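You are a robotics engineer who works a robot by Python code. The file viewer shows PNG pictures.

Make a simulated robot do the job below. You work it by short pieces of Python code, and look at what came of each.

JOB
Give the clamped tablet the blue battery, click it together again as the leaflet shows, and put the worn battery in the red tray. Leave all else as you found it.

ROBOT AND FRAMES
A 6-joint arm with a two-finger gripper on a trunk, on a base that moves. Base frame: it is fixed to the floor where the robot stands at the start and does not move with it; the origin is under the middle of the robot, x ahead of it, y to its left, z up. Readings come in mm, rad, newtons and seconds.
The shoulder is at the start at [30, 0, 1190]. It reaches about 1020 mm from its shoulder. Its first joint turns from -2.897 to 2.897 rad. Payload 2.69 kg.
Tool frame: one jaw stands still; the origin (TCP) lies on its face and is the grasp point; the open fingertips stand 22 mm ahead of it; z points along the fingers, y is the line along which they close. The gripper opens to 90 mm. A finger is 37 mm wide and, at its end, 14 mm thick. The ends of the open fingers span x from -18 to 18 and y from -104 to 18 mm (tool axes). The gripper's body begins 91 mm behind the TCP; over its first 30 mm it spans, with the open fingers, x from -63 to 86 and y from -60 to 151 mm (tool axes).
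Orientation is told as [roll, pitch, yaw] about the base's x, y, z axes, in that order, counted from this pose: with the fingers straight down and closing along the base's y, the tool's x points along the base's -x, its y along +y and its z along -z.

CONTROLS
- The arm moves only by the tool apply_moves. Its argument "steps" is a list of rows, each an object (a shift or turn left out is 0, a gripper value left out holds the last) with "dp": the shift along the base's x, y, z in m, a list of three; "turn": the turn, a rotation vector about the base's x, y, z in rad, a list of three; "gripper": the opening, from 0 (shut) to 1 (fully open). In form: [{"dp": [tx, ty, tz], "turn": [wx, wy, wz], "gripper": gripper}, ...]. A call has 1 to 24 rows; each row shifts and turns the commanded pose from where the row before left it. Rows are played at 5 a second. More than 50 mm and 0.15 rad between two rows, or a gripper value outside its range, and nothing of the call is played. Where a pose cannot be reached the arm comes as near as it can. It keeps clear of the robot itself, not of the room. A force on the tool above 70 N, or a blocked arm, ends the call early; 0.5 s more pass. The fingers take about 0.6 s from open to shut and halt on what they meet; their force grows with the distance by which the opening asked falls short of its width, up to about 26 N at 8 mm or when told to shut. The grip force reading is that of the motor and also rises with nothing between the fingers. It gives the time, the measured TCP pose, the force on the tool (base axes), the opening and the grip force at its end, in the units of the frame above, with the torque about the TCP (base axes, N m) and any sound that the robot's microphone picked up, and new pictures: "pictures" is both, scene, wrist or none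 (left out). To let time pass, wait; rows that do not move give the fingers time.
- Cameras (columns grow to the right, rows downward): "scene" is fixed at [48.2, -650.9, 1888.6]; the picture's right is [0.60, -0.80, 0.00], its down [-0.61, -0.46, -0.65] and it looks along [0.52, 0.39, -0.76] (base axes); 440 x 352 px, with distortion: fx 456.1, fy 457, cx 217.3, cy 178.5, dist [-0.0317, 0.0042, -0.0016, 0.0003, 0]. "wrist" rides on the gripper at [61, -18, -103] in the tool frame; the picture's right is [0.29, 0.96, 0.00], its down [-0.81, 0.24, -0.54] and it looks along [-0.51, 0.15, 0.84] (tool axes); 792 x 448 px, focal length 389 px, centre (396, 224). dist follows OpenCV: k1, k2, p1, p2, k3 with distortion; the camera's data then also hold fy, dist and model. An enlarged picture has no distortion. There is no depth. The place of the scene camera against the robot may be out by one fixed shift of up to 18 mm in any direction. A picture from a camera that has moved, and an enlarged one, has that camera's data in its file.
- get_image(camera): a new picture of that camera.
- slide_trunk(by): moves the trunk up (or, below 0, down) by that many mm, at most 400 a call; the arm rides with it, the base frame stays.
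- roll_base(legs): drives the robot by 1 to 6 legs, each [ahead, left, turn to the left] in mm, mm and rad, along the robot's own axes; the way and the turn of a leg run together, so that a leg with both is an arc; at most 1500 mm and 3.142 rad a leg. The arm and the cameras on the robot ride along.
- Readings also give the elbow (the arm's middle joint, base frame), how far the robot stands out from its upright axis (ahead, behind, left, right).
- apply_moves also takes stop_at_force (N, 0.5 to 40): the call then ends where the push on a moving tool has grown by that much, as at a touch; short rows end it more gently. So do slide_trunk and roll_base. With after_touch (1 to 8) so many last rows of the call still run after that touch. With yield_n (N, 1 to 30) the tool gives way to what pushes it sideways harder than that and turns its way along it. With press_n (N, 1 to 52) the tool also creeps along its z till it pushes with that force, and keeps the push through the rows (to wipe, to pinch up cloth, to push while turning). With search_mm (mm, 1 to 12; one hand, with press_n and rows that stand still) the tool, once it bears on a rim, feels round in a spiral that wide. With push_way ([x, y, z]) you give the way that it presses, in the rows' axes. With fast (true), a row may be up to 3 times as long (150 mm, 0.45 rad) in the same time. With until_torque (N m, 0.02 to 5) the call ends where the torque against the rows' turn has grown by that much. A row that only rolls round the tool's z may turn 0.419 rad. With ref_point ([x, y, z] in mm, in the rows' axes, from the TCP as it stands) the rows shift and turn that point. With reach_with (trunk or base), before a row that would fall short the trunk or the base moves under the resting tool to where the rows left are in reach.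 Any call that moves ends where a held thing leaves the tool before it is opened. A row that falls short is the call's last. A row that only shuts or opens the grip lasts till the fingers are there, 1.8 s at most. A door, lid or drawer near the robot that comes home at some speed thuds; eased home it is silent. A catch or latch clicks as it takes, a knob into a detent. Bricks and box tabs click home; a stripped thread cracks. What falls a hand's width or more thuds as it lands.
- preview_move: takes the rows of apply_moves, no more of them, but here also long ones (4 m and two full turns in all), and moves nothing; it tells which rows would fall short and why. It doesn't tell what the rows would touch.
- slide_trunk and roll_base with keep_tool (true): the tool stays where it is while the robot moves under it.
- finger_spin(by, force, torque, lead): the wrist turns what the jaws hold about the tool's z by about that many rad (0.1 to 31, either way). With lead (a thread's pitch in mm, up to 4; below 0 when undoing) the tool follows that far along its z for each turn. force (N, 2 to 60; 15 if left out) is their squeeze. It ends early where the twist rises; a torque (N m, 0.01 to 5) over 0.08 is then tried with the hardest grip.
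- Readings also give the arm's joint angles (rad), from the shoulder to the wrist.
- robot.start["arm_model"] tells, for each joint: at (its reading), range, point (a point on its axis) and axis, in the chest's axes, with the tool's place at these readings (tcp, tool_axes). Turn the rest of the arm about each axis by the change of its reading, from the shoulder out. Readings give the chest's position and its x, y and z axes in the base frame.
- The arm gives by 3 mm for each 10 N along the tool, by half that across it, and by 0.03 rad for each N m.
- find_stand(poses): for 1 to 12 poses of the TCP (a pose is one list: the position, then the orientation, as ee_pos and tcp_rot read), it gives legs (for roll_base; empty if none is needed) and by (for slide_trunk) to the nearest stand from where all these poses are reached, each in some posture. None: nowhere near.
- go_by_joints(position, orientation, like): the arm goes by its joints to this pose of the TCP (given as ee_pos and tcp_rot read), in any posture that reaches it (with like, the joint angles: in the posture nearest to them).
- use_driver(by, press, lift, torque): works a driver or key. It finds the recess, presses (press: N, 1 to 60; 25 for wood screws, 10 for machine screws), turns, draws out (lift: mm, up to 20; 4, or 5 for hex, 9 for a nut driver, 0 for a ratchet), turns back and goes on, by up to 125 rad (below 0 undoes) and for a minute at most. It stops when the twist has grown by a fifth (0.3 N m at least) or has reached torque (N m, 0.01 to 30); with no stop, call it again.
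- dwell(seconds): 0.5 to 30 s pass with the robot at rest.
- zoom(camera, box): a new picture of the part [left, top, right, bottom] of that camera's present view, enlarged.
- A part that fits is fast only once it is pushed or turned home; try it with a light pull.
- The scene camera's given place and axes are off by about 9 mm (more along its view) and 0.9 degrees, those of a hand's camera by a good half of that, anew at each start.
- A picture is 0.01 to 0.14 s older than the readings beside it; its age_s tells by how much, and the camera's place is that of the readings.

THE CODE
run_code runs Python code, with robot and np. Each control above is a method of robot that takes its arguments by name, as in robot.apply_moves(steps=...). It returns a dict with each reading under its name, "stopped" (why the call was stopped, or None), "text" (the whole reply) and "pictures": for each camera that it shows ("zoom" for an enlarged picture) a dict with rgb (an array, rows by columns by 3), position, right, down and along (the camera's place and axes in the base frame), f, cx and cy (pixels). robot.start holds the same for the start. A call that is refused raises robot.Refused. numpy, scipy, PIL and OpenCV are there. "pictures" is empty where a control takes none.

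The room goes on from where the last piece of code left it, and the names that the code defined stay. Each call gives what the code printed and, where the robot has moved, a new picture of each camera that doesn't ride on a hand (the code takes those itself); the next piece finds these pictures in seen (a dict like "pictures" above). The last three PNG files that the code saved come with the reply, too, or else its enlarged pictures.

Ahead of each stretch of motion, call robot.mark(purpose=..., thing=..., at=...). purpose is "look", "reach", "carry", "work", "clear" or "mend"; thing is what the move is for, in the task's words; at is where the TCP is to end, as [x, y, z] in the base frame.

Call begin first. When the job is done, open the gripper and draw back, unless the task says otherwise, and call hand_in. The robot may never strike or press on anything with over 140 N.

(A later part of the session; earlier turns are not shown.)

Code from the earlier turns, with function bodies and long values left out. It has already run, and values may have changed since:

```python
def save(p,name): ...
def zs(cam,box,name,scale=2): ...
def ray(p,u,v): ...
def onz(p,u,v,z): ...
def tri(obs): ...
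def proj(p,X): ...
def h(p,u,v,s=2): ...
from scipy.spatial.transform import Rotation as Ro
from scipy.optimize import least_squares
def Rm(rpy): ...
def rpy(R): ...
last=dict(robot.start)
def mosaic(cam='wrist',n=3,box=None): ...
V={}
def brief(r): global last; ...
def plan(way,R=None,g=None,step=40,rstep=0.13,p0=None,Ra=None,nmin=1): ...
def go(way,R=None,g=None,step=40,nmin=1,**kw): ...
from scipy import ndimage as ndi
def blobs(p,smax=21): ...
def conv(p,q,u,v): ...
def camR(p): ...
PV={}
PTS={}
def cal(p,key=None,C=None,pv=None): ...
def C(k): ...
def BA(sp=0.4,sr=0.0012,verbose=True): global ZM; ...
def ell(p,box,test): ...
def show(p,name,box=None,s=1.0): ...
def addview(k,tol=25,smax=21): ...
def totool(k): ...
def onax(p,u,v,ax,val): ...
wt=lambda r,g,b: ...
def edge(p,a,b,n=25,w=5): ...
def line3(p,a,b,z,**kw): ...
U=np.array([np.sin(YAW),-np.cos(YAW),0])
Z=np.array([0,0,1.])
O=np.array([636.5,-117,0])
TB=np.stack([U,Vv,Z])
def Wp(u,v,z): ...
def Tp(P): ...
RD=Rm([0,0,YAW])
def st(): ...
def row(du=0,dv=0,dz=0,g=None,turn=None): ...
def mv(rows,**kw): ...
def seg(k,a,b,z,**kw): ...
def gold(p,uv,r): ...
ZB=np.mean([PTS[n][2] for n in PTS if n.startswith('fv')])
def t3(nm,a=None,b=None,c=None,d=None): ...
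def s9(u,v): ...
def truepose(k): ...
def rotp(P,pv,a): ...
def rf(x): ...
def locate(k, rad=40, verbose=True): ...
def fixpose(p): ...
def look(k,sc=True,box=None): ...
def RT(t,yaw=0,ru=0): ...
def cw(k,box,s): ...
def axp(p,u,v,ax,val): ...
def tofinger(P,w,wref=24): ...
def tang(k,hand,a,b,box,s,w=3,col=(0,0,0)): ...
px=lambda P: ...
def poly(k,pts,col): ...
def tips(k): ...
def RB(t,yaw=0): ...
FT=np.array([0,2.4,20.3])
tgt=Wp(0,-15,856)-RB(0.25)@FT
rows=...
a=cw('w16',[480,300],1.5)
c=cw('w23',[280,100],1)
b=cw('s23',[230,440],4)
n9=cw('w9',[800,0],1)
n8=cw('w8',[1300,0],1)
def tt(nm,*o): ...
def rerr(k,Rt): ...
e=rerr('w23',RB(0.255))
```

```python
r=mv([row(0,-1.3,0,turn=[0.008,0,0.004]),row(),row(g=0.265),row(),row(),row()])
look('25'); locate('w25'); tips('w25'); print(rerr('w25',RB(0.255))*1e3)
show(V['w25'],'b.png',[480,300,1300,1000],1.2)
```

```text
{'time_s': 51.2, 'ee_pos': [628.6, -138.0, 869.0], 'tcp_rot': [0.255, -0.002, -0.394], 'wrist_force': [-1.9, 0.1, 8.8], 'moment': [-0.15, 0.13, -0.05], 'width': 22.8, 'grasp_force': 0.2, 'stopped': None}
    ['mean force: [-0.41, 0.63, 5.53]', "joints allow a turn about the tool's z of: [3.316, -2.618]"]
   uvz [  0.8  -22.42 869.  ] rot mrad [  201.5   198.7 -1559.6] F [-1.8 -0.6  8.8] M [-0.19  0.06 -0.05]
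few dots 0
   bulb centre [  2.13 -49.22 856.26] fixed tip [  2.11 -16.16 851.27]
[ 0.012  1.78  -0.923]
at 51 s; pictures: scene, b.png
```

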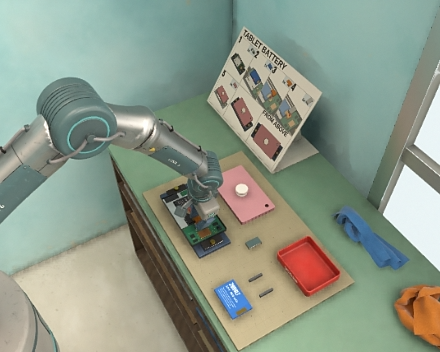

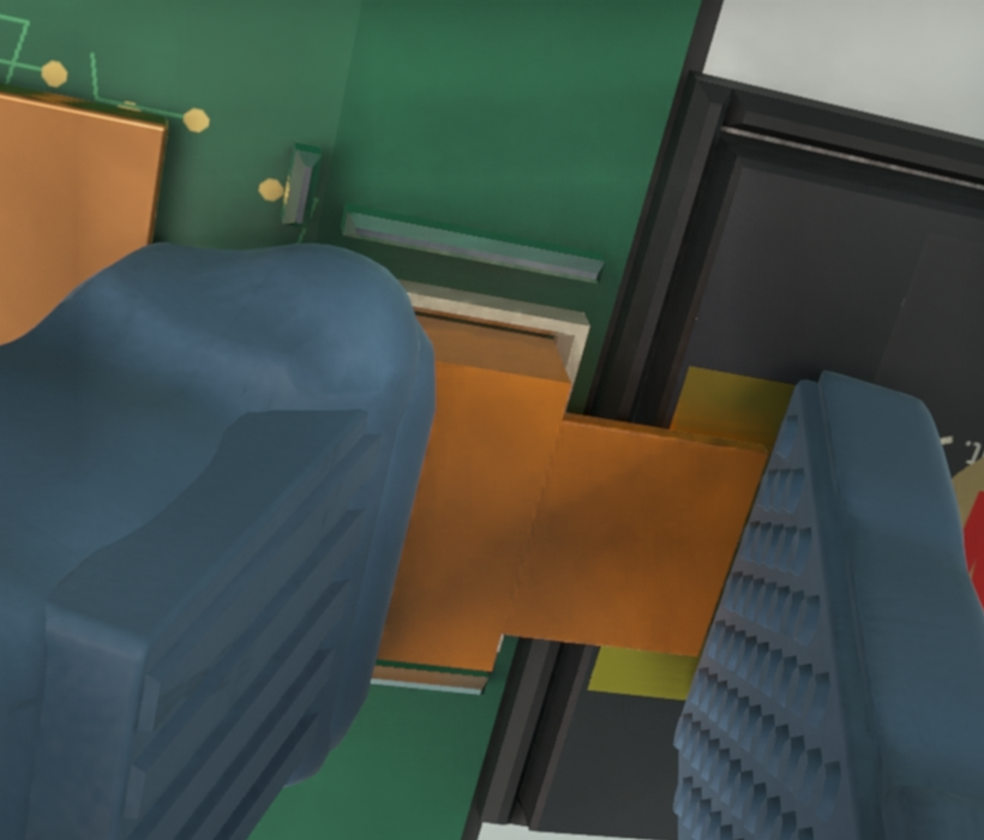

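```python
def alldots(p):
    im=p['rgb'].astype(float); r,g,b=im[...,0],im[...,1],im[...,2]
    m=(r>110)&(r>0.92*g)&(g>0.72*r)&(b<0.72*r)&(b>0.3*r)
    m=ndi.binary_opening(m,iterations=2); lab,n=ndi.label(m); out=[]
    for i,sl in enumerate(ndi.find_objects(lab)):
        mm=lab[sl]==i+1; hh,ww=mm.shape
        if 8<=min(hh,ww) and max(hh,ww)<=30 and mm.mean()>0.62 and max(hh,ww)<1.4*min(hh,ww):
            cy,cx=ndi.center_of_mass(mm); uv=gold(p,(cx+sl[1].start,cy+sl[0].start),20)
            if uv is not None: out.append(uv)
    return np.array(out)
def locate(k,verbose=True):
    p=V[k]; PV.pop(k,None); P=np.array([PTS[n] for n in PTS if n.startswith('fv')]); D=alldots(p)
    if len(D)<3: print('few dots'); return
    uv=proj(C(k),P); off=(D[None]-uv[:,None]).reshape(-1,2); off=off[np.linalg.norm(off,axis=1)<70]
    sc=[(np.linalg.norm(off-o,axis=1)<9).sum() for o in off]; o=off[np.argmax(sc)]
    for it in range(2):
        d=np.linalg.norm(D[None]-(uv+o)[:,None],axis=2); ok=d.min(1)<(10 if it==0 else 2); j=d.argmin(1)
        s=least_squares(lambda x:np.r_[(proj(cal(p,None,None,x),P[ok])-D[j[ok]]).ravel()/0.4,x[:3]/1.5,x[3:]/0.0015],np.zeros(6),x_scale=[1,1,1,.002,.002,.002],loss='soft_l1',f_scale=2); PV[k]=s.x
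        uv=proj(C(k),P); o=0
    tp,tR=truepose(k)
    if verbose: print(k,ok.sum(),'dots cost',round(s.cost,1),'corr',TB@s.x[:3],TB@s.x[3:]*1e3,'true',Tp(tp),(TB@Ro.from_matrix(tR@RD.T).as_rotvec()*1e3).round(1))
# add the remaining dots from w9
for i,d in enumerate(alldots(V['w9'])):
    X=onz(C('w9'),*d,ZB); t=Tp(X)
    if -92<t[1]<-50 and abs(t[0])<50 and min(np.linalg.norm(X-PTS[n]) for n in PTS if n.startswith('fv'))>1: PTS['fvx%d'%i]=X; print('new',t)
for k in('w23','w24','w25'): locate(k); tips(k)
def inf(k,P):
    tp,tR=truepose(k); return tofinger(tR.T@(P-tp),V[k]['width'])
print('edge in finger frame',inf('w25',Wp(0,-46.6,848.7)),inf('w22',Wp(12,-43,848.7)),inf('w21',Wp(12,-43,848.7)),'rail',inf('w21',Wp(17.8,-43,843.5)),inf('w20',Wp(17.8,-43,843.5)),'clip',inf('w20',Wp(21.8,-52,843.3)),'w24 rim',inf('w24',Wp(0,-48.9,843.5)))
show(V['s25'],'c.png',[280,480,460,640],5)
```

```text
new [-30.7  -85.81 841.02]
new [ 27.33 -55.47 841.02]
new [-23.29 -67.59 841.02]
new [-37.86 -71.76 841.02]
w23 8 dots cost 5.4 corr [ 0.173 -1.28  -0.45 ] [-0.267 -0.397  5.094] true [ -1.32 -24.23 874.37] [  195.9   203.3 -1556.5]
   bulb centre [ -1.18 -60.76 856.43] fixed tip [ -1.43 -16.8  855.32]
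w24 8 dots cost 2.0 corr [-0.989 -1.735 -0.415] [ 0.468 -0.025 -0.782] true [  0.23 -22.52 865.8 ] [  198.2   197.2 -1568.5]
   bulb centre [ -0.   -56.19 848.86] fixed tip [  0.28 -15.14 846.74]
w25 8 dots cost 2.0 corr [-2.11  -1.476 -1.253] [ 0.054 -0.13   0.303] true [ -0.03 -25.08 869.05] [  201.5   198.8 -1560. ]
   bulb centre [  0.03 -50.69 855.  ] fixed tip [ -0.   -17.63 850.02]
edge in finger frame [-27.213  14.458] [-29.797  14.399] [-24.178  12.359] rail [-31.075  15.98 ] [-25.95   15.722] clip [-29.917  15.116] w24 rim [-23.277  13.87 ]
at 51 s; pictures: c.png
```

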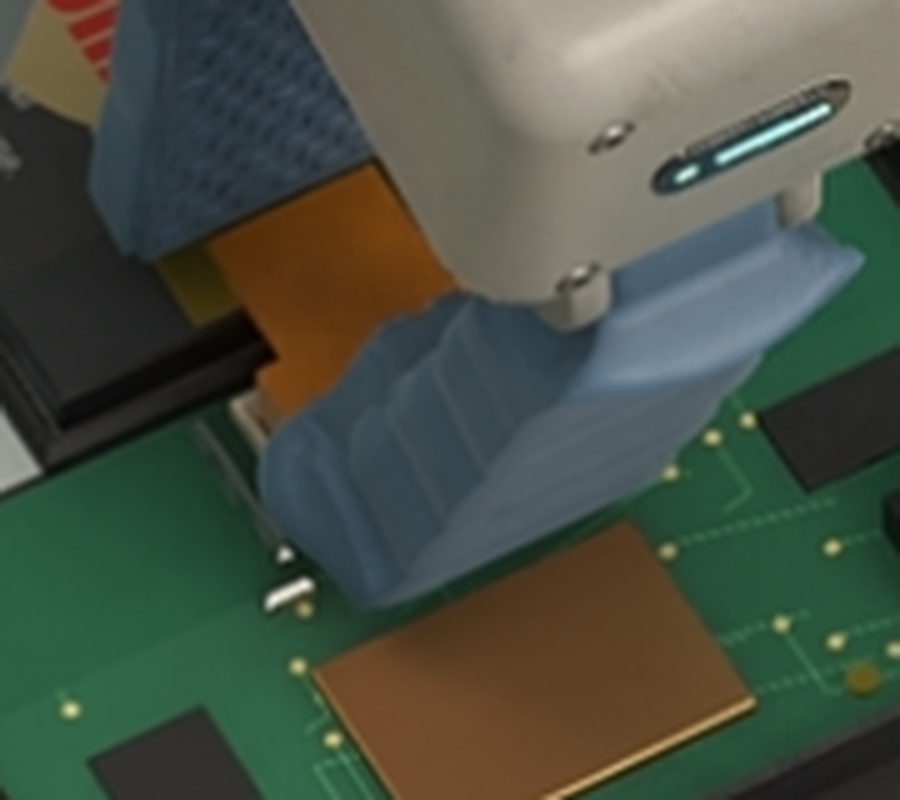

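```python
robot.mark(purpose='look',thing="orange connector (feel the round tip's friction)",at=Wp(2.5,-23,869).tolist())
def mf(r): 
    if 'mean force' in r: print('   mean uvz',TB@np.array(r['mean force']))
r=brief(robot.dwell(seconds=0.8)); st(); mf(r)
r=mv([row(0.8),row(0.8),row(0.8),row(),row(),row(),row()]); mf(r)
look('26',False); locate('w26'); tips('w26')
```

```text
{'time_s': 52.0, 'ee_pos': [628.6, -137.9, 869.0], 'tcp_rot': [0.253, -0.002, -0.394], 'wrist_force': [-2.1, -1.0, 9.1], 'moment': [-0.22, 0.1, -0.03], 'width': 22.8, 'grasp_force': 0.0, 'stopped': None}
    ['mean force: [-1.32, -0.42, 8.72]']
   uvz [  0.77 -22.33 869.  ] rot mrad [  200.    197.2 -1559.7] F [-1.6 -1.7  9.1] M [-0.24  0.01 -0.03]
   mean uvz [-1.056 -0.896  8.72 ]
{'time_s': 53.5, 'ee_pos': [629.8, -139.1, 869.7], 'tcp_rot': [0.253, 0.003, -0.396], 'wrist_force': [-4.4, 1.4, 8.8], 'moment': [-0.13, 0.22, -0.16], 'width': 22.8, 'grasp_force': 0.0, 'stopped': None}
    ['mean force: [-5.75, 0.82, 9.66]', "joints allow a turn about the tool's z of: [3.316, -2.618]"]
   uvz [  2.34 -22.97 869.7 ] rot mrad [  196.3   200.9 -1562.4] F [-4.6 -0.4  8.8] M [-0.2   0.15 -0.16]
   mean uvz [-5.622 -1.46   9.66 ]
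w26 9 dots cost 2.6 corr [-0.662 -0.432 -0.461] [ 0.351 -0.546  0.19 ] true [  1.   -24.87 869.04] [  195.7   202.1 -1564.9]
   bulb centre [  0.87 -50.51 855.03] fixed tip [  0.93 -17.46 849.99]
at 54 s; pictures: scene, 745_zoom.png, 746_zoom.png, 747_zoom.png
```

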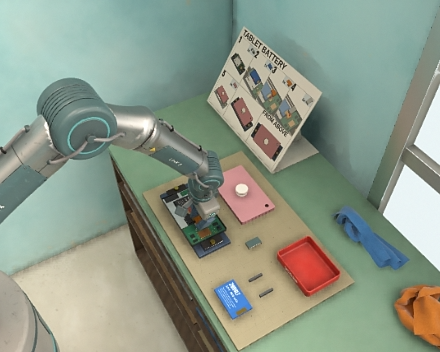

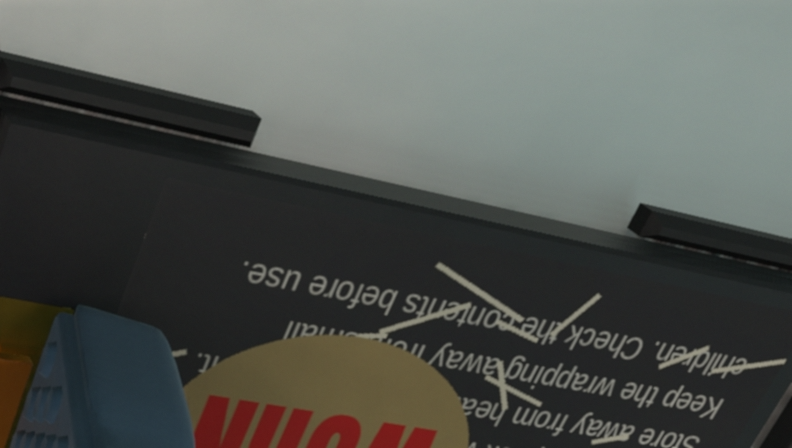

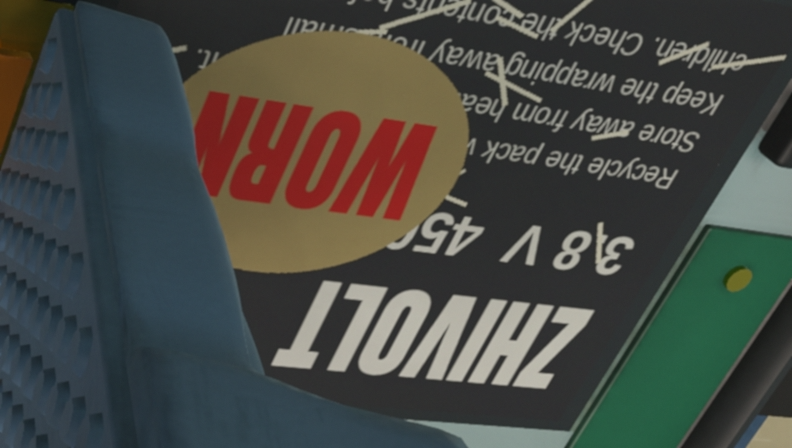

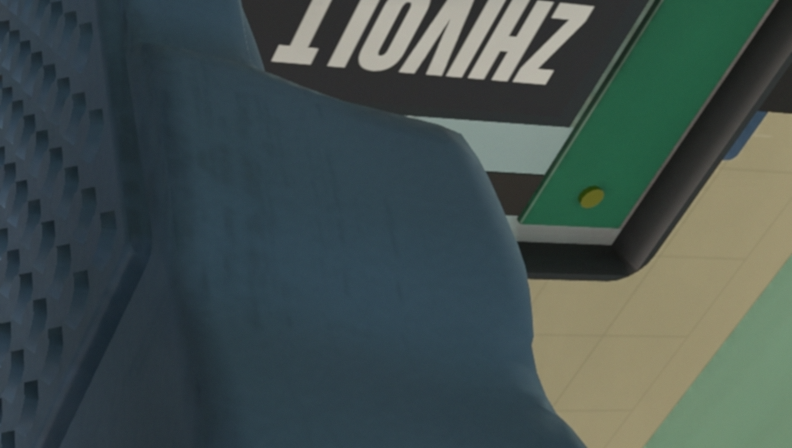

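```python
robot.mark(purpose='mend',thing="orange connector",at=Wp(0,-24,866).tolist())
r=mv([row(-1.6,0,3.5),row(-0.8,1.0,0,g=0.34,turn=[-0.006,0,0]),row(),row(0,0,-2.5),row(0,0,-2.2),row(),row(),row()]); mf(r)
look('27',False); locate('w27'); tips('w27')
r=mv([row(0,-0.9,0)]*4+[row(),row(),row()]); mf(r)
look('28',False); locate('w28'); tips('w28')
show(V['w28'],'b.png',[480,300,1300,1000],1.2)
```

```text
{'time_s': 55.2, 'ee_pos': [629.1, -137.3, 866.5], 'tcp_rot': [0.251, -0.001, -0.398], 'wrist_force': [-0.7, 0.3, 2.5], 'moment': [0.03, 0.01, -0.04], 'width': 30.9, 'grasp_force': 0.0, 'stopped': None}
    ['mean force: [0.1, 0.63, 1.86]', "joints allow a turn about the tool's z of: [3.316, -2.618]"]
   uvz [  1.   -21.58 866.5 ] rot mrad [  198.1   196.1 -1564. ] F [-0.8  0.   2.5] M [ 0.02  0.02 -0.04]
   mean uvz [-0.151  0.62   1.86 ]
w27 8 dots cost 1.2 corr [-0.862 -0.933 -0.521] [ 0.338 -0.051 -0.487] true [  0.13 -23.36 865.82] [  202.3   196.1 -1564.7]
   bulb centre [  0.07 -56.44 848.99] fixed tip [  0.22 -15.95 846.77]
{'time_s': 56.7, 'ee_pos': [628.7, -138.1, 867.3], 'tcp_rot': [0.253, -0.001, -0.4], 'wrist_force': [1.9, 4.6, 4.1], 'moment': [0.04, 0.03, -0.02], 'width': 29.8, 'grasp_force': 0.1, 'stopped': None}
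    ['mean force: [1.38, 4.42, 4.34]', "joints allow a turn about the tool's z of: [3.316, -2.618]", 'heard: pop']
   uvz [  0.94 -22.48 867.3 ] rot mrad [  199.9   197.5 -1565.8] F [-0.   5.   4.1] M [ 0.03  0.04 -0.02]
   mean uvz [-0.43  4.61  4.34]
w28 9 dots cost 4.4 corr [-1.608 -1.478  0.102] [ 0.308 -0.739  0.028] true [  0.12 -25.01 865.82] [  201.4   197.1 -1565.4]
   bulb centre [  0.02 -57.07 849.34] fixed tip [  0.19 -17.59 846.77]
at 57 s; pictures: scene, b.png
```

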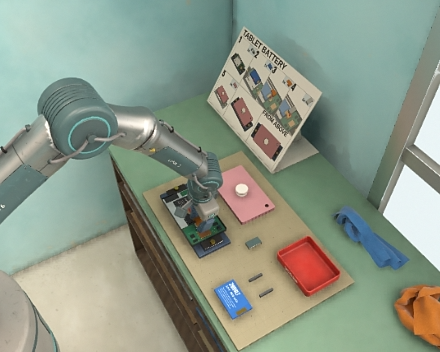

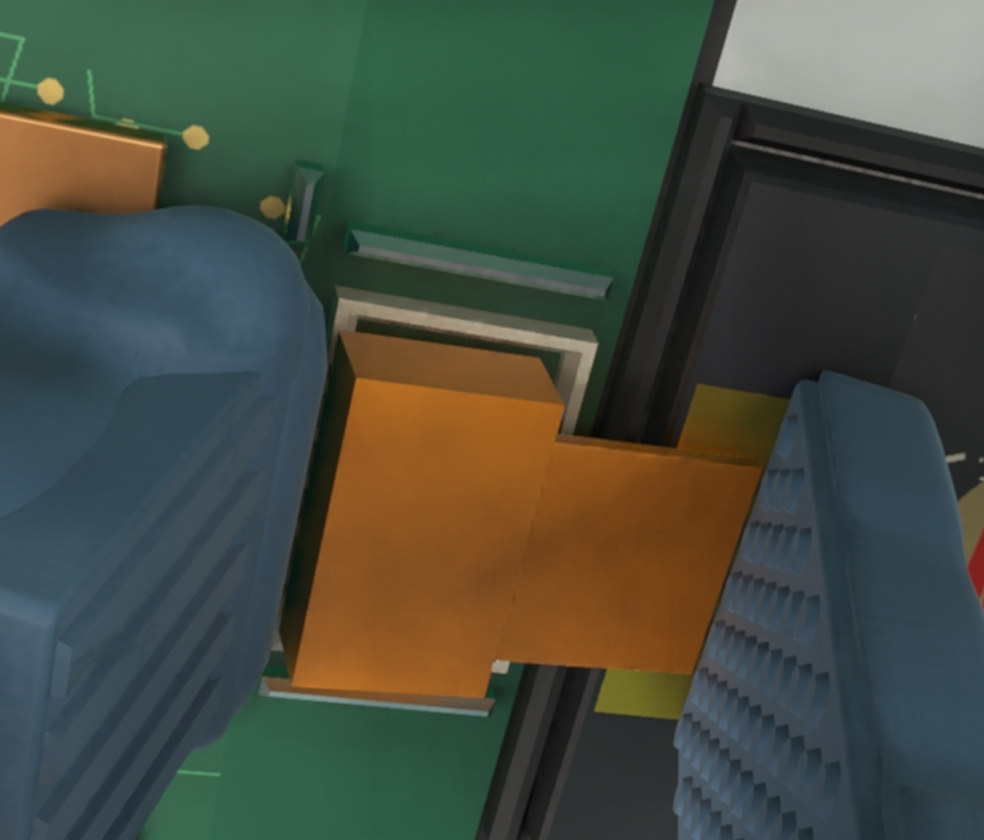

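```python
CM=np.array([[-12,-46.6,848.7],[-12,-32.5,848.7],[12,-32.5,848.7],[12,-46.6,848.7],[-9,-16.9,848.7],[9,-16.9,848.7],[-12,-46.6,841.5],[-12,-32.5,841.5]])
def fitpose(M,obs,c=None,prior=0.3,verbose=True,x0=None):
    # M: model points (uvz at the seated place); obs: list of (index, cam, u, v). gives shift and turn about c, in uvz
    c=M.mean(0) if c is None else np.array(c,float)
    def f(x):
        Q=(M-c)@Ro.from_rotvec(x[3:]).as_matrix().T+c+x[:3]; Wd=Q@TB+O
        return np.r_[np.concatenate([proj(p,Wd[i])-[u,v] for i,p,u,v in obs]),x[3:5]/prior]
    s=least_squares(f,np.zeros(6) if x0 is None else x0,x_scale=[1,1,1,.02,.02,.02])
    if verbose: print('shift',s.x[:3],'turn mrad',s.x[3:]*1e3,'rms px',np.sqrt(np.mean(s.fun[:-2]**2)).round(2))
    return s.x
a=cw('w28',[480,300],1.2)
fitpose(CM,[(i,*a(*q)) for i,q in enumerate([(356,378),(562,404),(487,697),(292,685),(760,466),(692,673),(341,332),(541,358)])],[0,-46.6,848.7])
r=mv([row(g=0.285),row(),row(),row()]); mf(r)
look('29'); locate('w29'); tips('w29')
show(V['w29'],'b.png',[480,300,1300,1000],1.2); show(V['s29'],'c.png',[280,480,460,640],5)
```

```text
shift [ 0.443 -0.973  0.756] turn mrad [-58.244  -4.625   7.411] rms px 1.32
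{'time_s': 57.9, 'ee_pos': [628.7, -138.4, 867.2], 'tcp_rot': [0.26, 0.001, -0.398], 'wrist_force': [2.0, 3.9, 4.3], 'moment': [0.09, -0.03, 0.0], 'width': 27.9, 'grasp_force': 5.2, 'stopped': None}
    ['mean force: [1.69, 4.5, 4.06]', "joints allow a turn about the tool's z of: [3.316, -2.618]"]
   uvz [  1.05 -22.75 867.2 ] rot mrad [  203.6   204.7 -1563.6] F [0.3 4.4 4.3] M [0.09 0.01 0.  ]
   mean uvz [-0.175  4.804  4.06 ]
w29 8 dots cost 1.8 corr [-1.377 -1.535 -0.785] [ 0.452  0.055 -0.452] true [  0.16 -25.3  865.7 ] [  203.8   200.4 -1564.8]
   bulb centre [  0.07 -55.54 849.74] fixed tip [  0.22 -17.81 846.68]
at 58 s; pictures: scene, b.png, c.png
```

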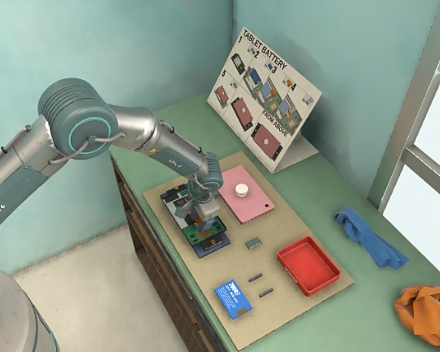

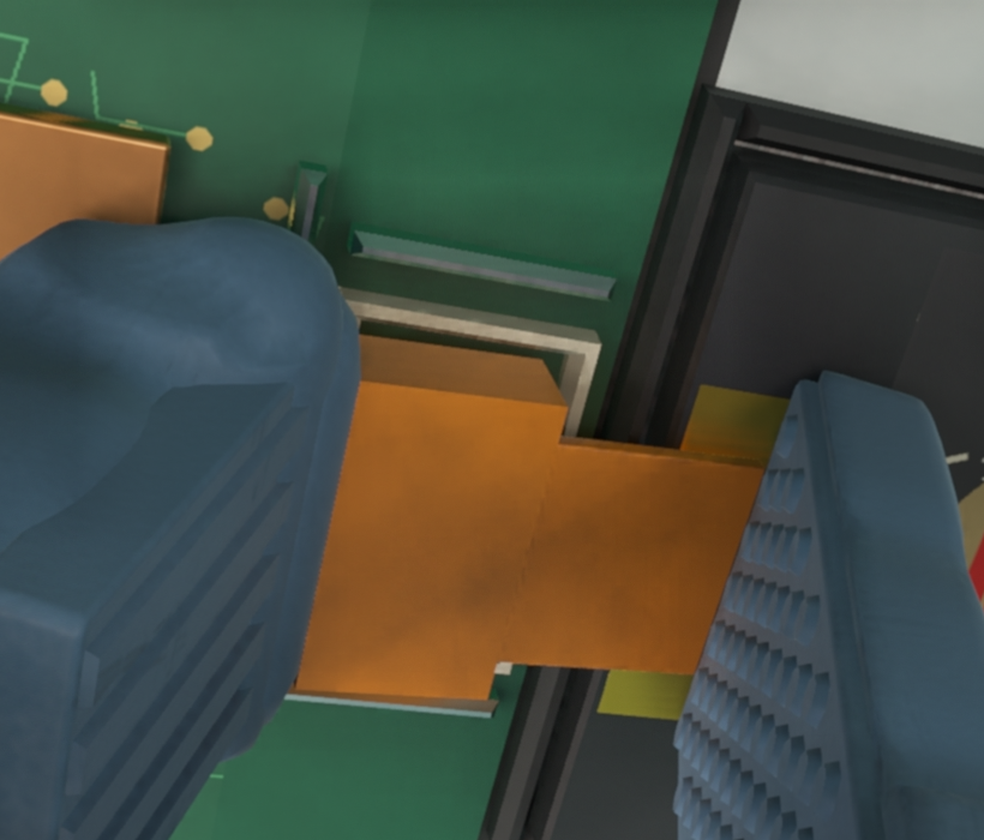

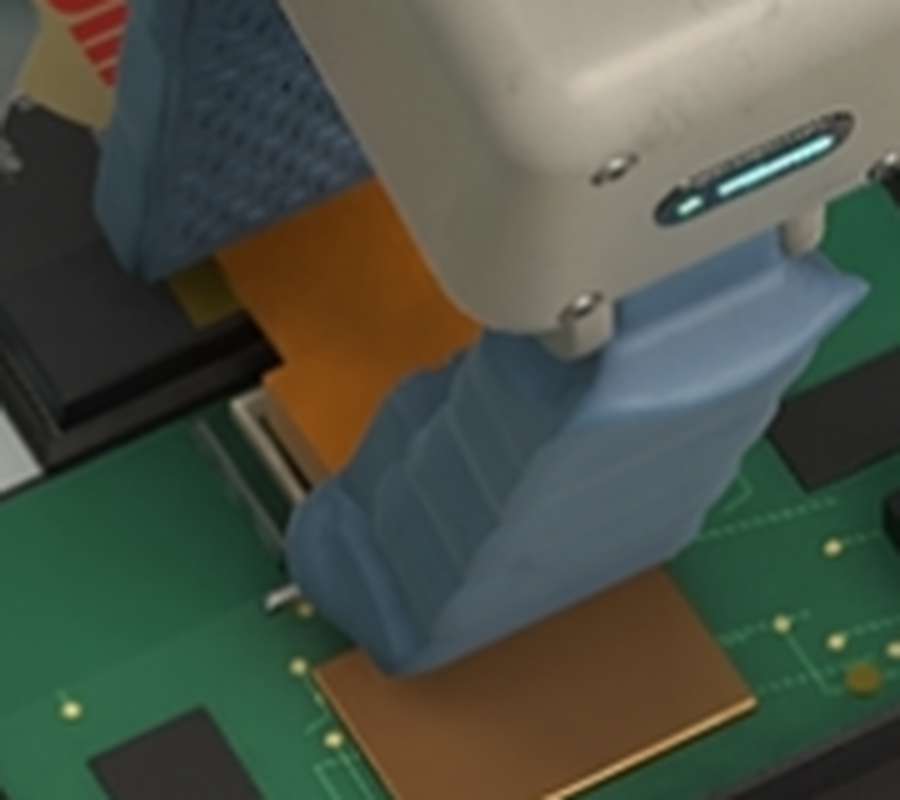

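```python
robot.mark(purpose='work',thing="orange connector",at=Wp(0,-23,882).tolist())
r=mv([row(0,1.2,1.2),row(0,0.5,1.5),row(0,0,2),row(0,0,3),row(0,0,4),row(0,0,4)],stop_at_force=12)
look('30'); locate('w30'); tips('w30')
show(V['w30'],'b.png',[480,300,1300,1000],1.2); show(V['s30'],'c.png',[280,480,460,640],5)
```

```text
{'time_s': 59.5, 'ee_pos': [628.6, -138.2, 881.0], 'tcp_rot': [0.257, -0.001, -0.4], 'wrist_force': [-0.8, 0.3, -0.2], 'moment': [0.0, 0.04, -0.04], 'width': 28.2, 'grasp_force': 4.7, 'stopped': None}
    ["joints allow a turn about the tool's z of: [3.142, -2.618]"]
   uvz [  0.88 -22.61 881.  ] rot mrad [  203.1   200.6 -1565.5] F [-0.9 -0.  -0.2] M [-0.02  0.04 -0.04]
w30 9 dots cost 2.9 corr [-0.559 -1.726 -1.462] [ 0.221 -0.38  -0.408] true [ -0.02 -25.   880.48] [  201.8   198.6 -1566.2]
   bulb centre [ -0.14 -55.55 864.49] fixed tip [  0.05 -17.56 861.44]
at 60 s; pictures: scene, b.png, c.png
```

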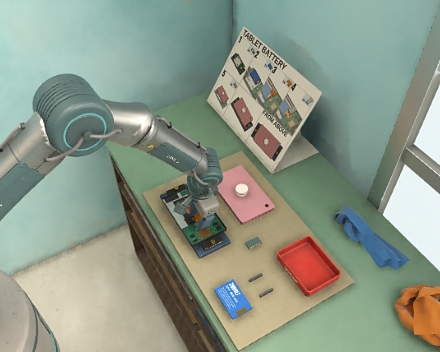

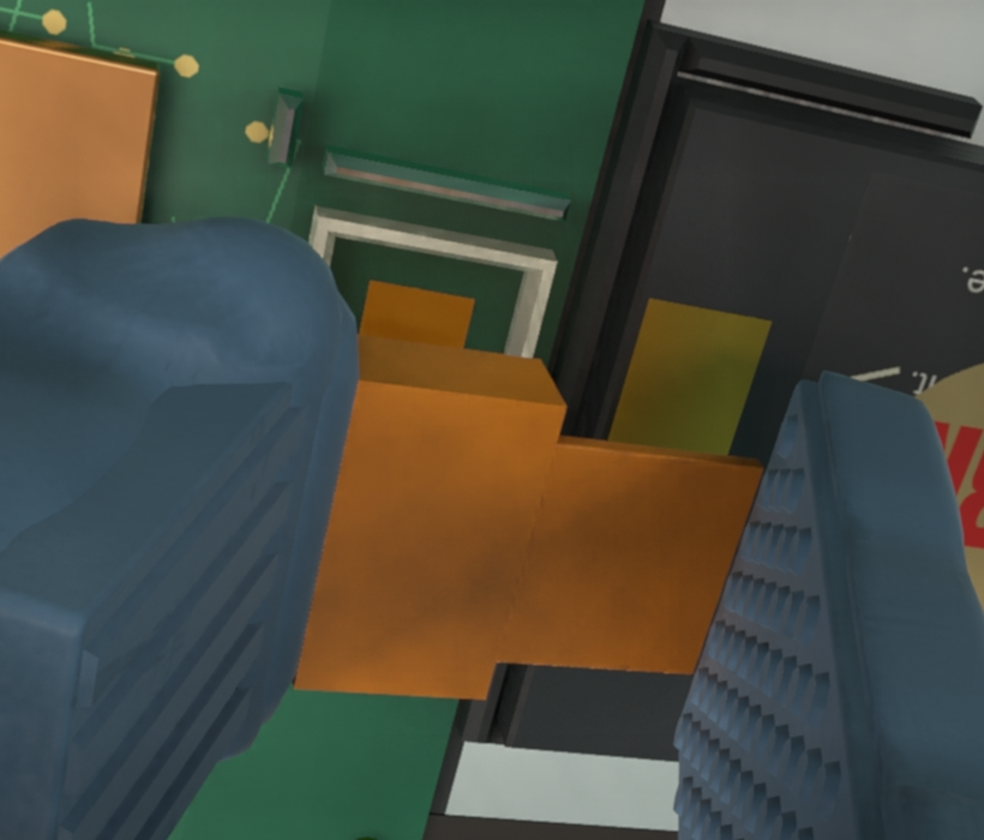

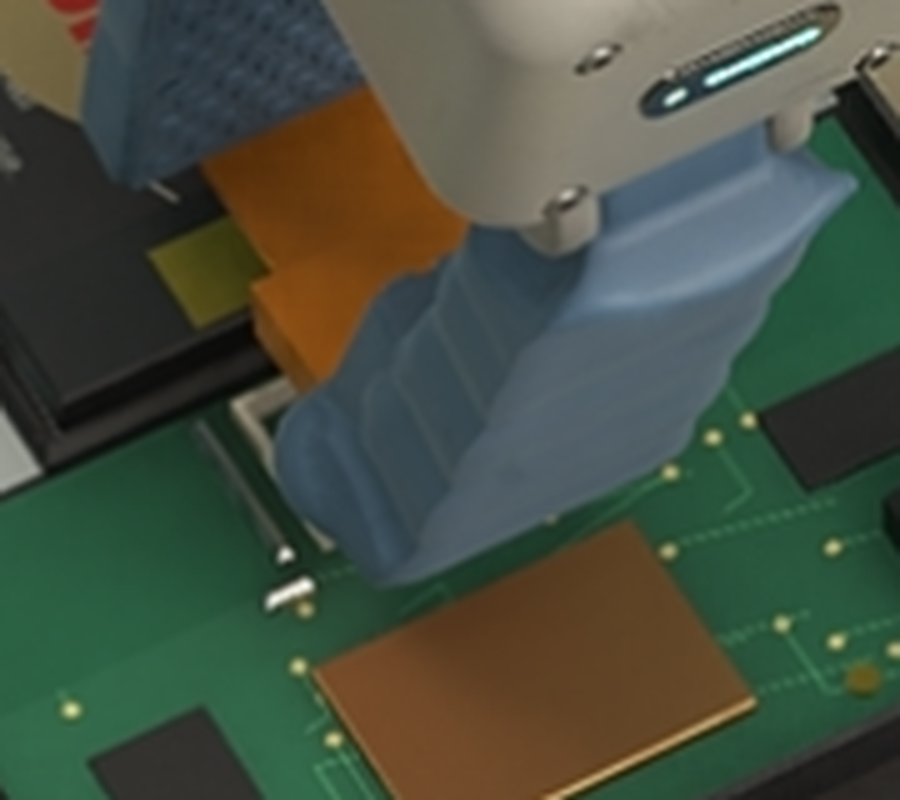

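```python
robot.mark(purpose='carry',thing="orange connector",at=Wp(35,-168,839).tolist())
r=go([Wp(5,-45,888),Wp(30,-150,880),Wp(35,-168,864),Wp(35,-168,845)],RB(0.26),step=24); st()
r=mv([row(0,0,-1.2)]*9,stop_at_force=2.0)
look('31',[170,180,320,330])
show(V['w31'],'a.png',[480,300,1300,1000],1.0); show(V['s31'],'b.png',[200,200,600,600],2)
```

```text
{'time_s': 61.5, 'ee_pos': [602.7, -285.3, 843.8], 'tcp_rot': [0.254, -0.004, -0.386], 'wrist_force': [-0.2, -0.1, -0.5], 'moment': [0.01, 0.01, -0.01], 'width': 28.2, 'grasp_force': 5.2, 'stopped': None}
    ["joints allow a turn about the tool's z of: [3.316, -2.443]"]
   uvz [  33.68 -168.32  843.8 ] rot mrad [  201.3   197.  -1551.5] F [-0.1 -0.2 -0.5] M [ 0.01  0.01 -0.01]
{'time_s': 63.5, 'ee_pos': [604.7, -285.2, 838.3], 'tcp_rot': [0.253, -0.006, -0.391], 'wrist_force': [-1.0, -0.2, 0.5], 'moment': [-0.01, -0.02, 0.02], 'width': 28.2, 'grasp_force': 5.1, 'stopped': "stopped in row 8: the force on the tool changed by as much as was asked; the commanded pose now lies on the row's line, as far along as the tool got"}
    ["joints allow a turn about the tool's z of: [3.316, -2.443]", "stopped in row 8: the force on the tool changed by as much as was asked; the commanded pose now lies on the row's line, as far along as the tool got"]
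   uvz [  35.49 -167.46  838.3 ] rot mrad [  202.7   194.3 -1556.3] F [-0.8 -0.6  0.5] M [-0.   -0.02  0.02]
at 63 s; pictures: scene, a.png, b.png
```

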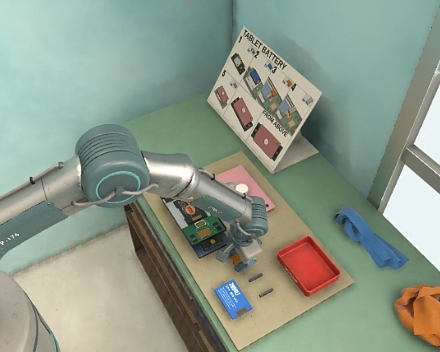

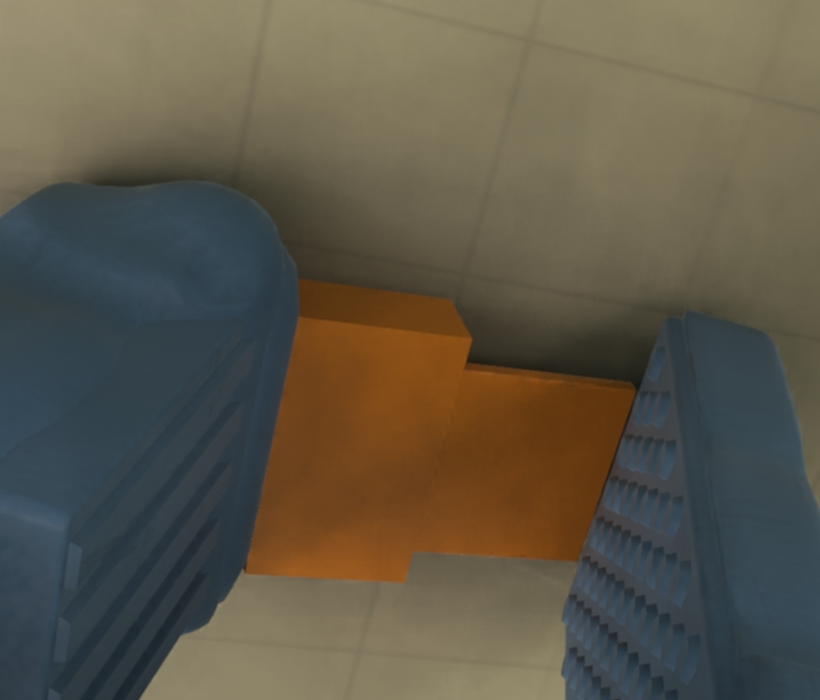

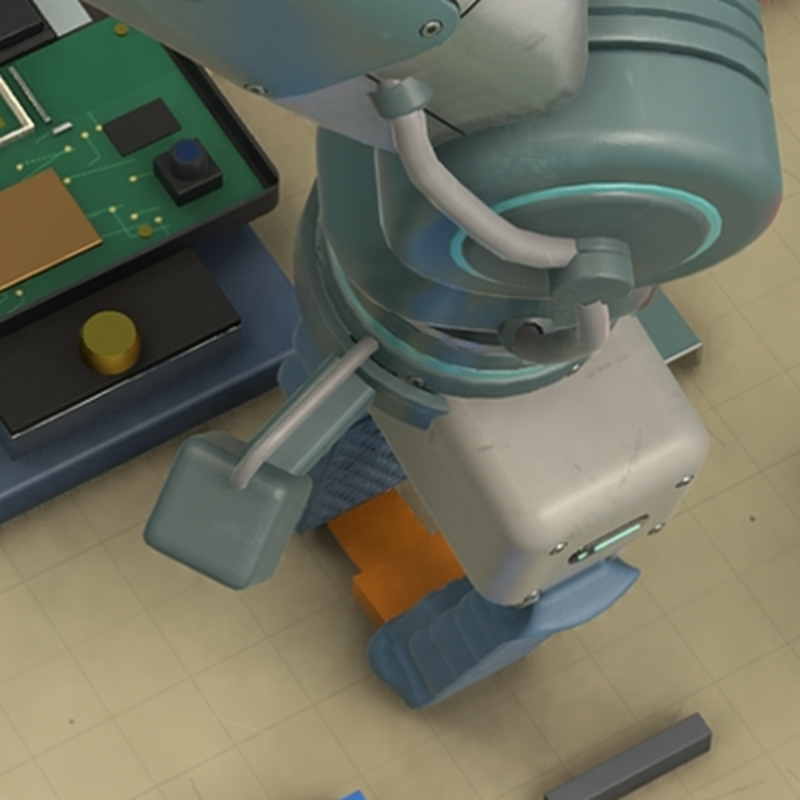

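```python
robot.mark(purpose='clear',thing="orange connector",at=Wp(35,-165,862).tolist())
r=mv([row(0,0,0.3,g=0.36),row(0,0.6,0.5),row(0,1.4,1),row(0,0,7),row(0,0,14)])
look('32',[170,180,320,330])
tgt=Wp(-31.5,21,853)-RT(0.13)@FT; print(Tp(tgt))
robot.mark(purpose='reach',thing="worn battery",at=(tgt-11*Z).tolist())
r=go([Wp(33,-158,895),Wp(-15,-20,900),Wp(-26,18,886),tgt],RT(0.13),g=0.69,step=30); st()
look('33'); locate('w33'); tips('w33')
show(V['w32'],'a.png',[480,200,1300,900],0.8); show(V['w33'],'b.png',[0,0,1700,1200],0.9); show(V['s33'],'c.png',[130,320,530,660],2.5)
```

```text
{'time_s': 65.2, 'ee_pos': [605.5, -282.8, 861.0], 'tcp_rot': [0.253, -0.004, -0.392], 'wrist_force': [0.4, 0.0, 0.4], 'moment': [-0.01, -0.02, 0.0], 'width': 32.1, 'grasp_force': 0.0, 'stopped': None}
    ["joints allow a turn about the tool's z of: [3.316, -2.443]"]
   uvz [  35.3  -164.94  861.  ] rot mrad [  201.3   195.7 -1557.5] F [0.4 0.2 0.4] M [-0.   -0.02  0.  ]
[-26.49  21.   872.82]
{'time_s': 68.2, 'ee_pos': [618.5, -87.6, 871.6], 'tcp_rot': [0.134, -0.001, 1.177], 'wrist_force': [0.1, -0.3, 0.4], 'moment': [-0.01, 0.01, -0.01], 'width': 62.0, 'grasp_force': 0.1, 'stopped': None}
    ["joints allow a turn about the tool's z of: [4.363, -1.571]"]
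   uvz [-27.94  20.19 871.6 ] rot mrad [  0.9 134.    1.9] F [ 0.2 -0.2  0.4] M [-0.01  0.01 -0.01]
few dots
   bulb centre [ 38.6   20.23 857.64] fixed tip [-31.73  20.28 852.05]
at 68 s; pictures: scene, a.png, b.png, c.png
```

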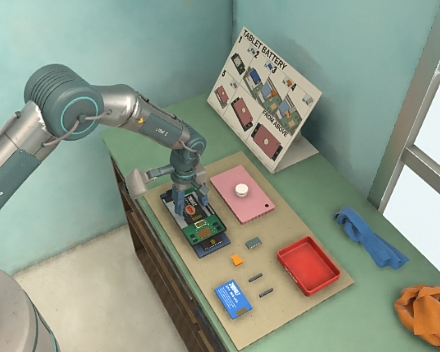

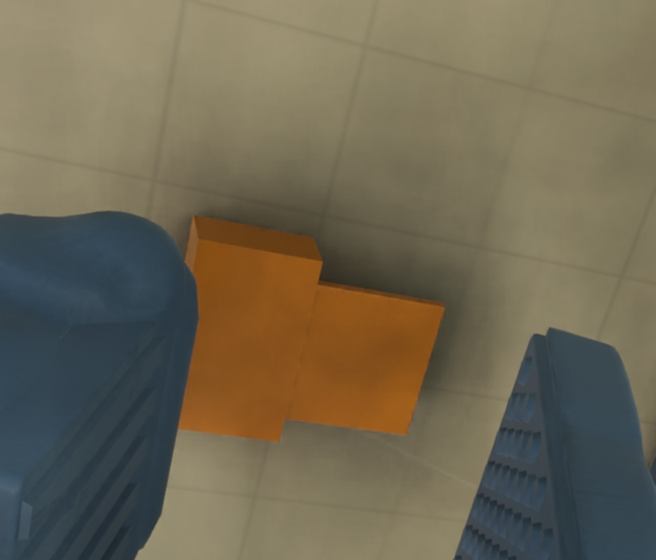

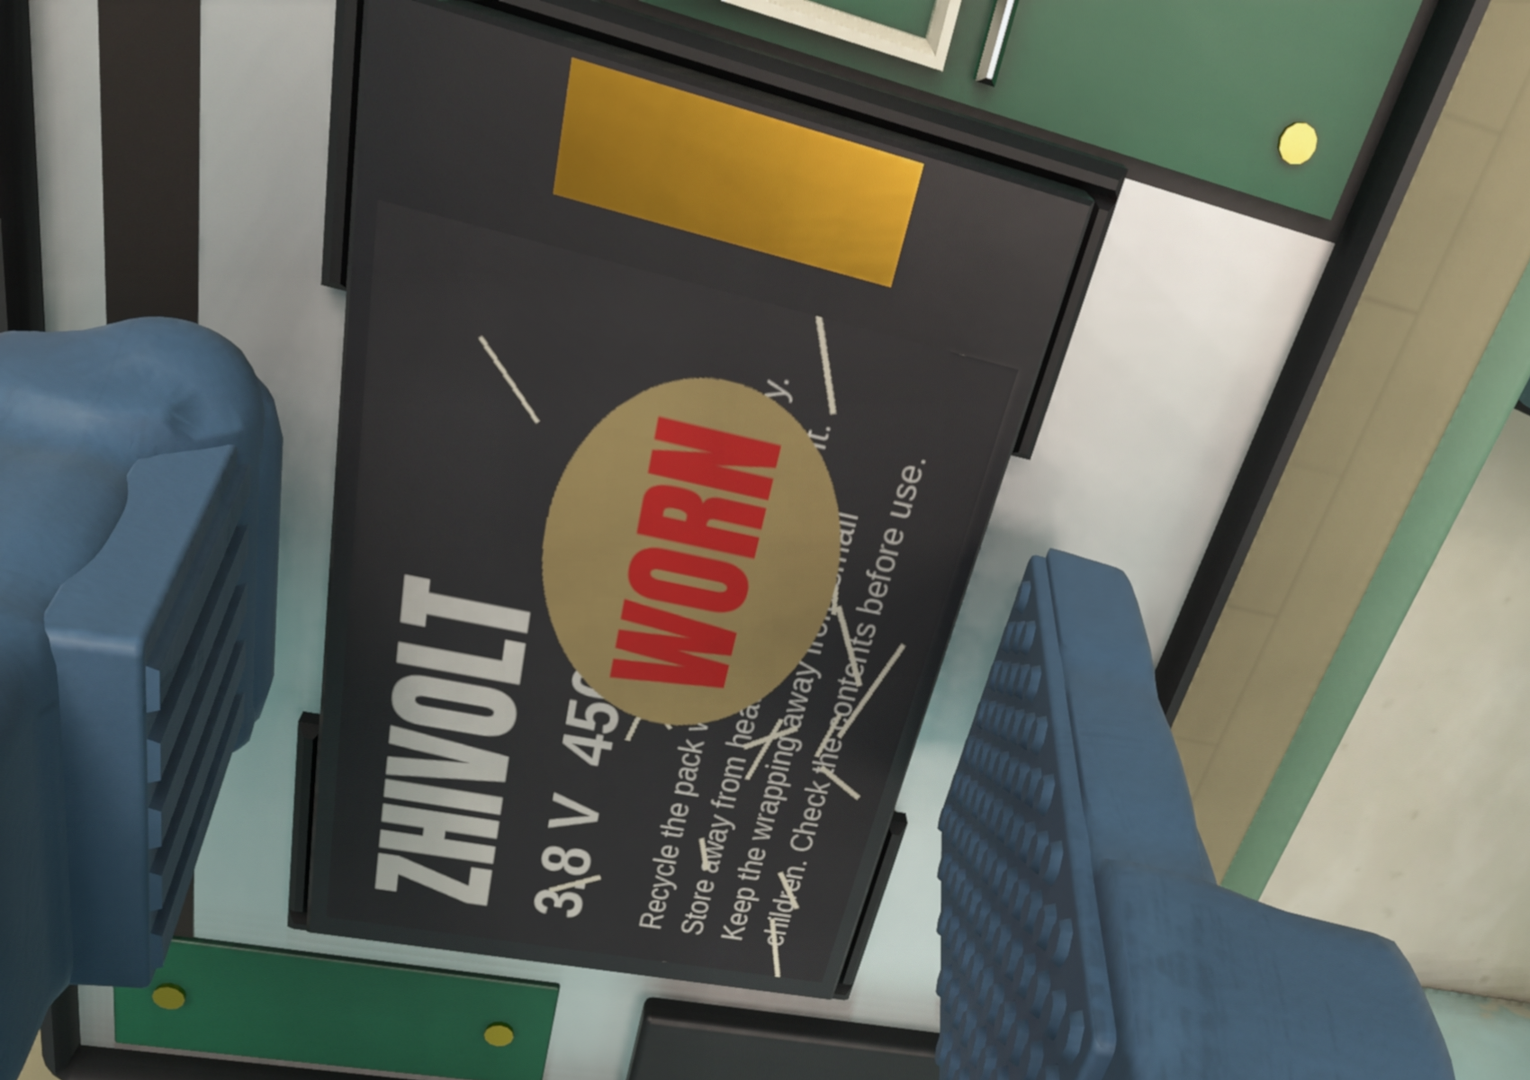

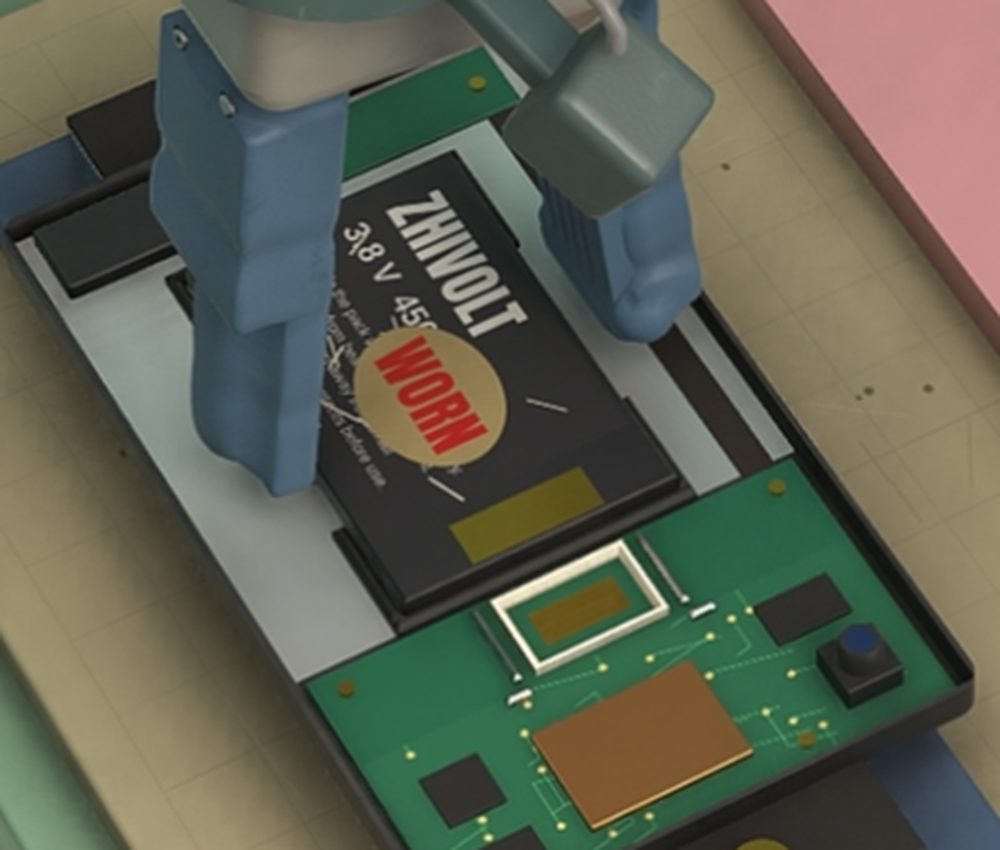

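```python
def screw(k,uv,r_=36):
    x,y=int(uv[0]),int(uv[1]); return ell(V[k],[max(0,x-r_),max(0,y-r_),x+r_,y+r_],lambda r,g,b:(r>0.8*g)&(b<0.68*r)&(r>50))[0]
LM={'s1':Wp(-46.03,-33.53,841.4),'s2':Wp(45.81,-33.64,841.4)}
o={'w8':screw('w8',(1480,1295),22),'w9':screw('w9',(821,1369),24),'w7':screw('w7',(1139/.6,722/.6),20),'s7':screw('s7',(321,353),7)}
LM['sA']=tt('sA',*[(C(k),*o[k]) for k in o]); o['w26']=screw('w26',proj(C('w26'),LM['sA']),26); LM['sA']=tt('sA',*[(C(k),*o[k]) for k in o])
def pnp(k,pairs,sr=0.0015,verbose=True):
    p=V[k]; P=np.array([a for a,b in pairs]); uv=np.array([b for a,b in pairs])
    s=least_squares(lambda x:np.r_[(proj(cal(p,None,None,x),P)-uv).ravel()/0.7,x[:3]/1.5,x[3:]/sr],np.zeros(6),x_scale=[1,1,1,.002,.002,.002]); PV[k]=s.x
    tp,tR=truepose(k)
    if verbose: print(k,'cost',round(s.cost,1),'corr',TB@s.x[:3],TB@s.x[3:]*1e3,'true',Tp(tp),(TB@Ro.from_matrix(tR@RD.T).as_rotvec()*1e3).round(1))
a=cw('w33',[0,0],0.9)
pnp('w33',[(LM['s1'],screw('w33',a(1298,143)[1:])),(LM['sA'],screw('w33',a(168,997)[1:])),(Wp(-14.05,-23.66,846.85),a(923,164)[1:]),(Wp(-14.1,-13.7,846.85),a(891,287)[1:]),(Wp(13.9,-13.66,846.85),a(553,193)[1:]),(Wp(13.9,-23.66,846.85),a(572,58)[1:])]); tips('w33')
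LM['sB']=tt('sB',(C('w33'),*screw('w33',a(498,1035)[1:])),(C('s7'),*screw('s7',(256,381),7)))
b=cw('s33',[130,320],2.5)
tt('floor c',a(1335,243),b(299,682),n8(841,821)); tt('floor d',a(1126,178),b(394,637),c(759,256))
print('bat edges',seg('w33',(-28.8,3),(-28.8,38),846.6,w=9),seg('w33',(28.8,3),(28.8,38),846.6,w=9),seg('w33',(-20,65.2),(20,65.2),846.6,w=9))
print('wall ends',[Tp(onz(*a(*q),842)) for q in[(322,284),(1031,458),(301,713),(906,815),(289,924),(848,998)]])
```

```text
sA [ 29.59  59.4  863.7 ] [16.5, 8.2, 6.2, 7.3]
sA [ 29.31  59.82 862.6 ] [16.4, 8.4, 5.6, 7.9, 2.2]
w33 cost 3161.2 corr [-2.645  1.022 -5.97 ] [-27.999   4.538  46.717] true [-29.29  21.24 865.88] [-28.  137.9  44.5]
   bulb centre [ 35.83  23.89 851.34] fixed tip [-34.45  20.51 846.11]
sB [  3.64  73.26 850.3 ] [2.5, 2.5]
floor c [-52.47 -27.98 841.2 ] [0.7, 0.3, 0.6]
floor d [-32.24 -27.12 840.1 ] [0.5, 0.3, 0.5]
bat edges ('u', -29.04, 'at', 20.5, 'yaw mrad', -18.5, 'mad', 0.32) ('u', 28.99, 'at', 20.5, 'yaw mrad', -13.2, 'mad', 0.24) ('v', 64.95, 'at', 0.0, 'yaw mrad', 37.7, 'mad', 0.07)
wall ends [array([ 29.06,   0.16, 842.  ]), array([-32.36,  -2.63, 842.  ]), array([ 26.89,  40.73, 842.  ]), array([-33.34,  38.13, 842.  ]), array([ 25.67,  66.54, 842.  ]), array([-34.67,  64.15, 842.  ])]
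at 68 s; pictures: none, as the robot has not moved
```

```python
o={'w9':screw('w9',(821,1369),24),'w7':screw('w7',(1139/.6,722/.6),20),'s7':screw('s7',(321,353),7),'s7b':screw('s7',(256,381),7),'w8':screw('w8',(1480,1295),22)}
for k in o: print(k,Tp(onz(C(k.rstrip('b')),*o[k],841.4)))
LM['sA']=tt('sA',(C('w9'),*o['w9']),(C('s7'),*o['s7'])); LM['sA']=tt('sA',(C('w9'),*o['w9']),(C('s7'),*o['s7']),(C('w26'),*screw('w26',proj(C('w26'),LM['sA']),26)))
LM['sB']=tt('sB',(C('w8'),*o['w8']),(C('w7'),*o['w7']),(C('s7'),*o['s7b']))
def lms(k,names): return [(LM[n],screw(k,proj(C(k),LM[n]),48)) for n in names]
PV.pop('w33')
pnp('w33',lms('w33',['s1','sA','sB'])+[(Wp(-14.05,-23.66,846.85),a(923,164)[1:]),(Wp(-14.1,-13.7,846.85),a(891,287)[1:]),(Wp(13.9,-13.66,846.85),a(553,193)[1:]),(Wp(13.9,-23.66,846.85),a(572,58)[1:])]); tips('w33')
tt('floor c',a(1335,243),b(299,682),n8(841,821)); tt('floor d',a(1126,178),b(394,637),c(759,256))
print('bat edges',seg('w33',(-28.8,3),(-28.8,38),846.6,w=9),seg('w33',(28.8,3),(28.8,38),846.6,w=9),seg('w33',(-20,65.2),(20,65.2),846.6,w=9))
print('wall ends',[Tp(onz(*a(*q),842)) for q in[(322,284),(1031,458),(301,713),(906,815),(289,924),(848,998)]])
```

```text
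w9 [ 43.88  83.13 841.4 ]
w7 [  7.86  82.93 841.4 ]
s7 [ 43.78  83.05 841.4 ]
s7b [  7.87  83.07 841.4 ]
w8 [  7.95  82.94 841.4 ]
sA [ 43.8   82.99 841.5 ] [0.0, 0.0]
sA [ 43.85  83.12 841.3 ] [0.1, 0.1, 0.1]
sB [  7.94  82.97 841.4 ] [0.1, 0.1, 0.1]
w33 cost 29.0 corr [-0.201  0.92  -1.327] [-5.258 -0.503  1.54 ] true [-26.85  21.14 870.52] [ -2.2 132.8   0.9]
   bulb centre [ 38.4   21.17 856.35] fixed tip [-31.92  21.09 850.72]
floor c [-53.04 -27.14 840.8 ] [0.6, 0.6, 0.1]
floor d [-32.43 -26.66 840.1 ] [0.4, 0.3, 0.3]
bat edges ('u', -28.64, 'at', 20.5, 'yaw mrad', -3.2, 'mad', 0.01) ('u', 28.78, 'at', 20.5, 'yaw mrad', -0.0, 'mad', 0.0) ('v', 66.22, 'at', 0.0, 'yaw mrad', 0.0, 'mad', 0.01)
wall ends [array([ 31.54,  -0.61, 842.  ]), array([-32.05,  -0.74, 842.  ]), array([ 31.38,  42.09, 842.  ]), array([-31.45,  42.  , 842.  ]), array([ 31.45,  69.58, 842.  ]), array([-31.79,  69.64, 842.  ])]
at 68 s; pictures: none, as the robot has not moved
```

```python
r=mv([row(0.5,-0.3,-3),row(0.3,0,-2.5)]+[row(0,0,-0.9)]*8,stop_at_force=2.5)
def loc2(k,names=('s1','sA','sB')):
    PV.pop(k,None); pnp(k,lms(k,names),sr=0.002); tips(k)
look('34'); loc2('w34')
show(V['w34'],'b.png',[0,0,1700,1300],0.7)
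```

```text
{'time_s': 70.5, 'ee_pos': [618.5, -90.0, 863.7], 'tcp_rot': [0.134, 0.0, 1.179], 'wrist_force': [1.0, 0.7, 1.5], 'moment': [-0.02, -0.04, 0.03], 'width': 62.0, 'grasp_force': 0.1, 'stopped': "stopped in row 9: the force on the tool changed by as much as was asked; the commanded pose now lies on the row's line, as far along as the tool got"}
    ["joints allow a turn about the tool's z of: [4.363, -1.571]", "stopped in row 9: the force on the tool changed by as much as was asked; the commanded pose now lies on the row's line, as far along as the tool got"]
   uvz [-27.02  17.98 863.7 ] rot mrad [ -0.3 134.    3.9] F [0.7 1.  1.5] M [-0.   -0.04  0.03]
w34 cost 0.9 corr [-0.257 -0.111 -1.871] [-0.457 -0.077 -0.429] true [-26.1   19.65 862.23] [ -0.  133.5   2. ]
   bulb centre [ 39.15  19.78 848.01] fixed tip [-31.18  19.64 842.43]
at 70 s; pictures: scene, b.png
```

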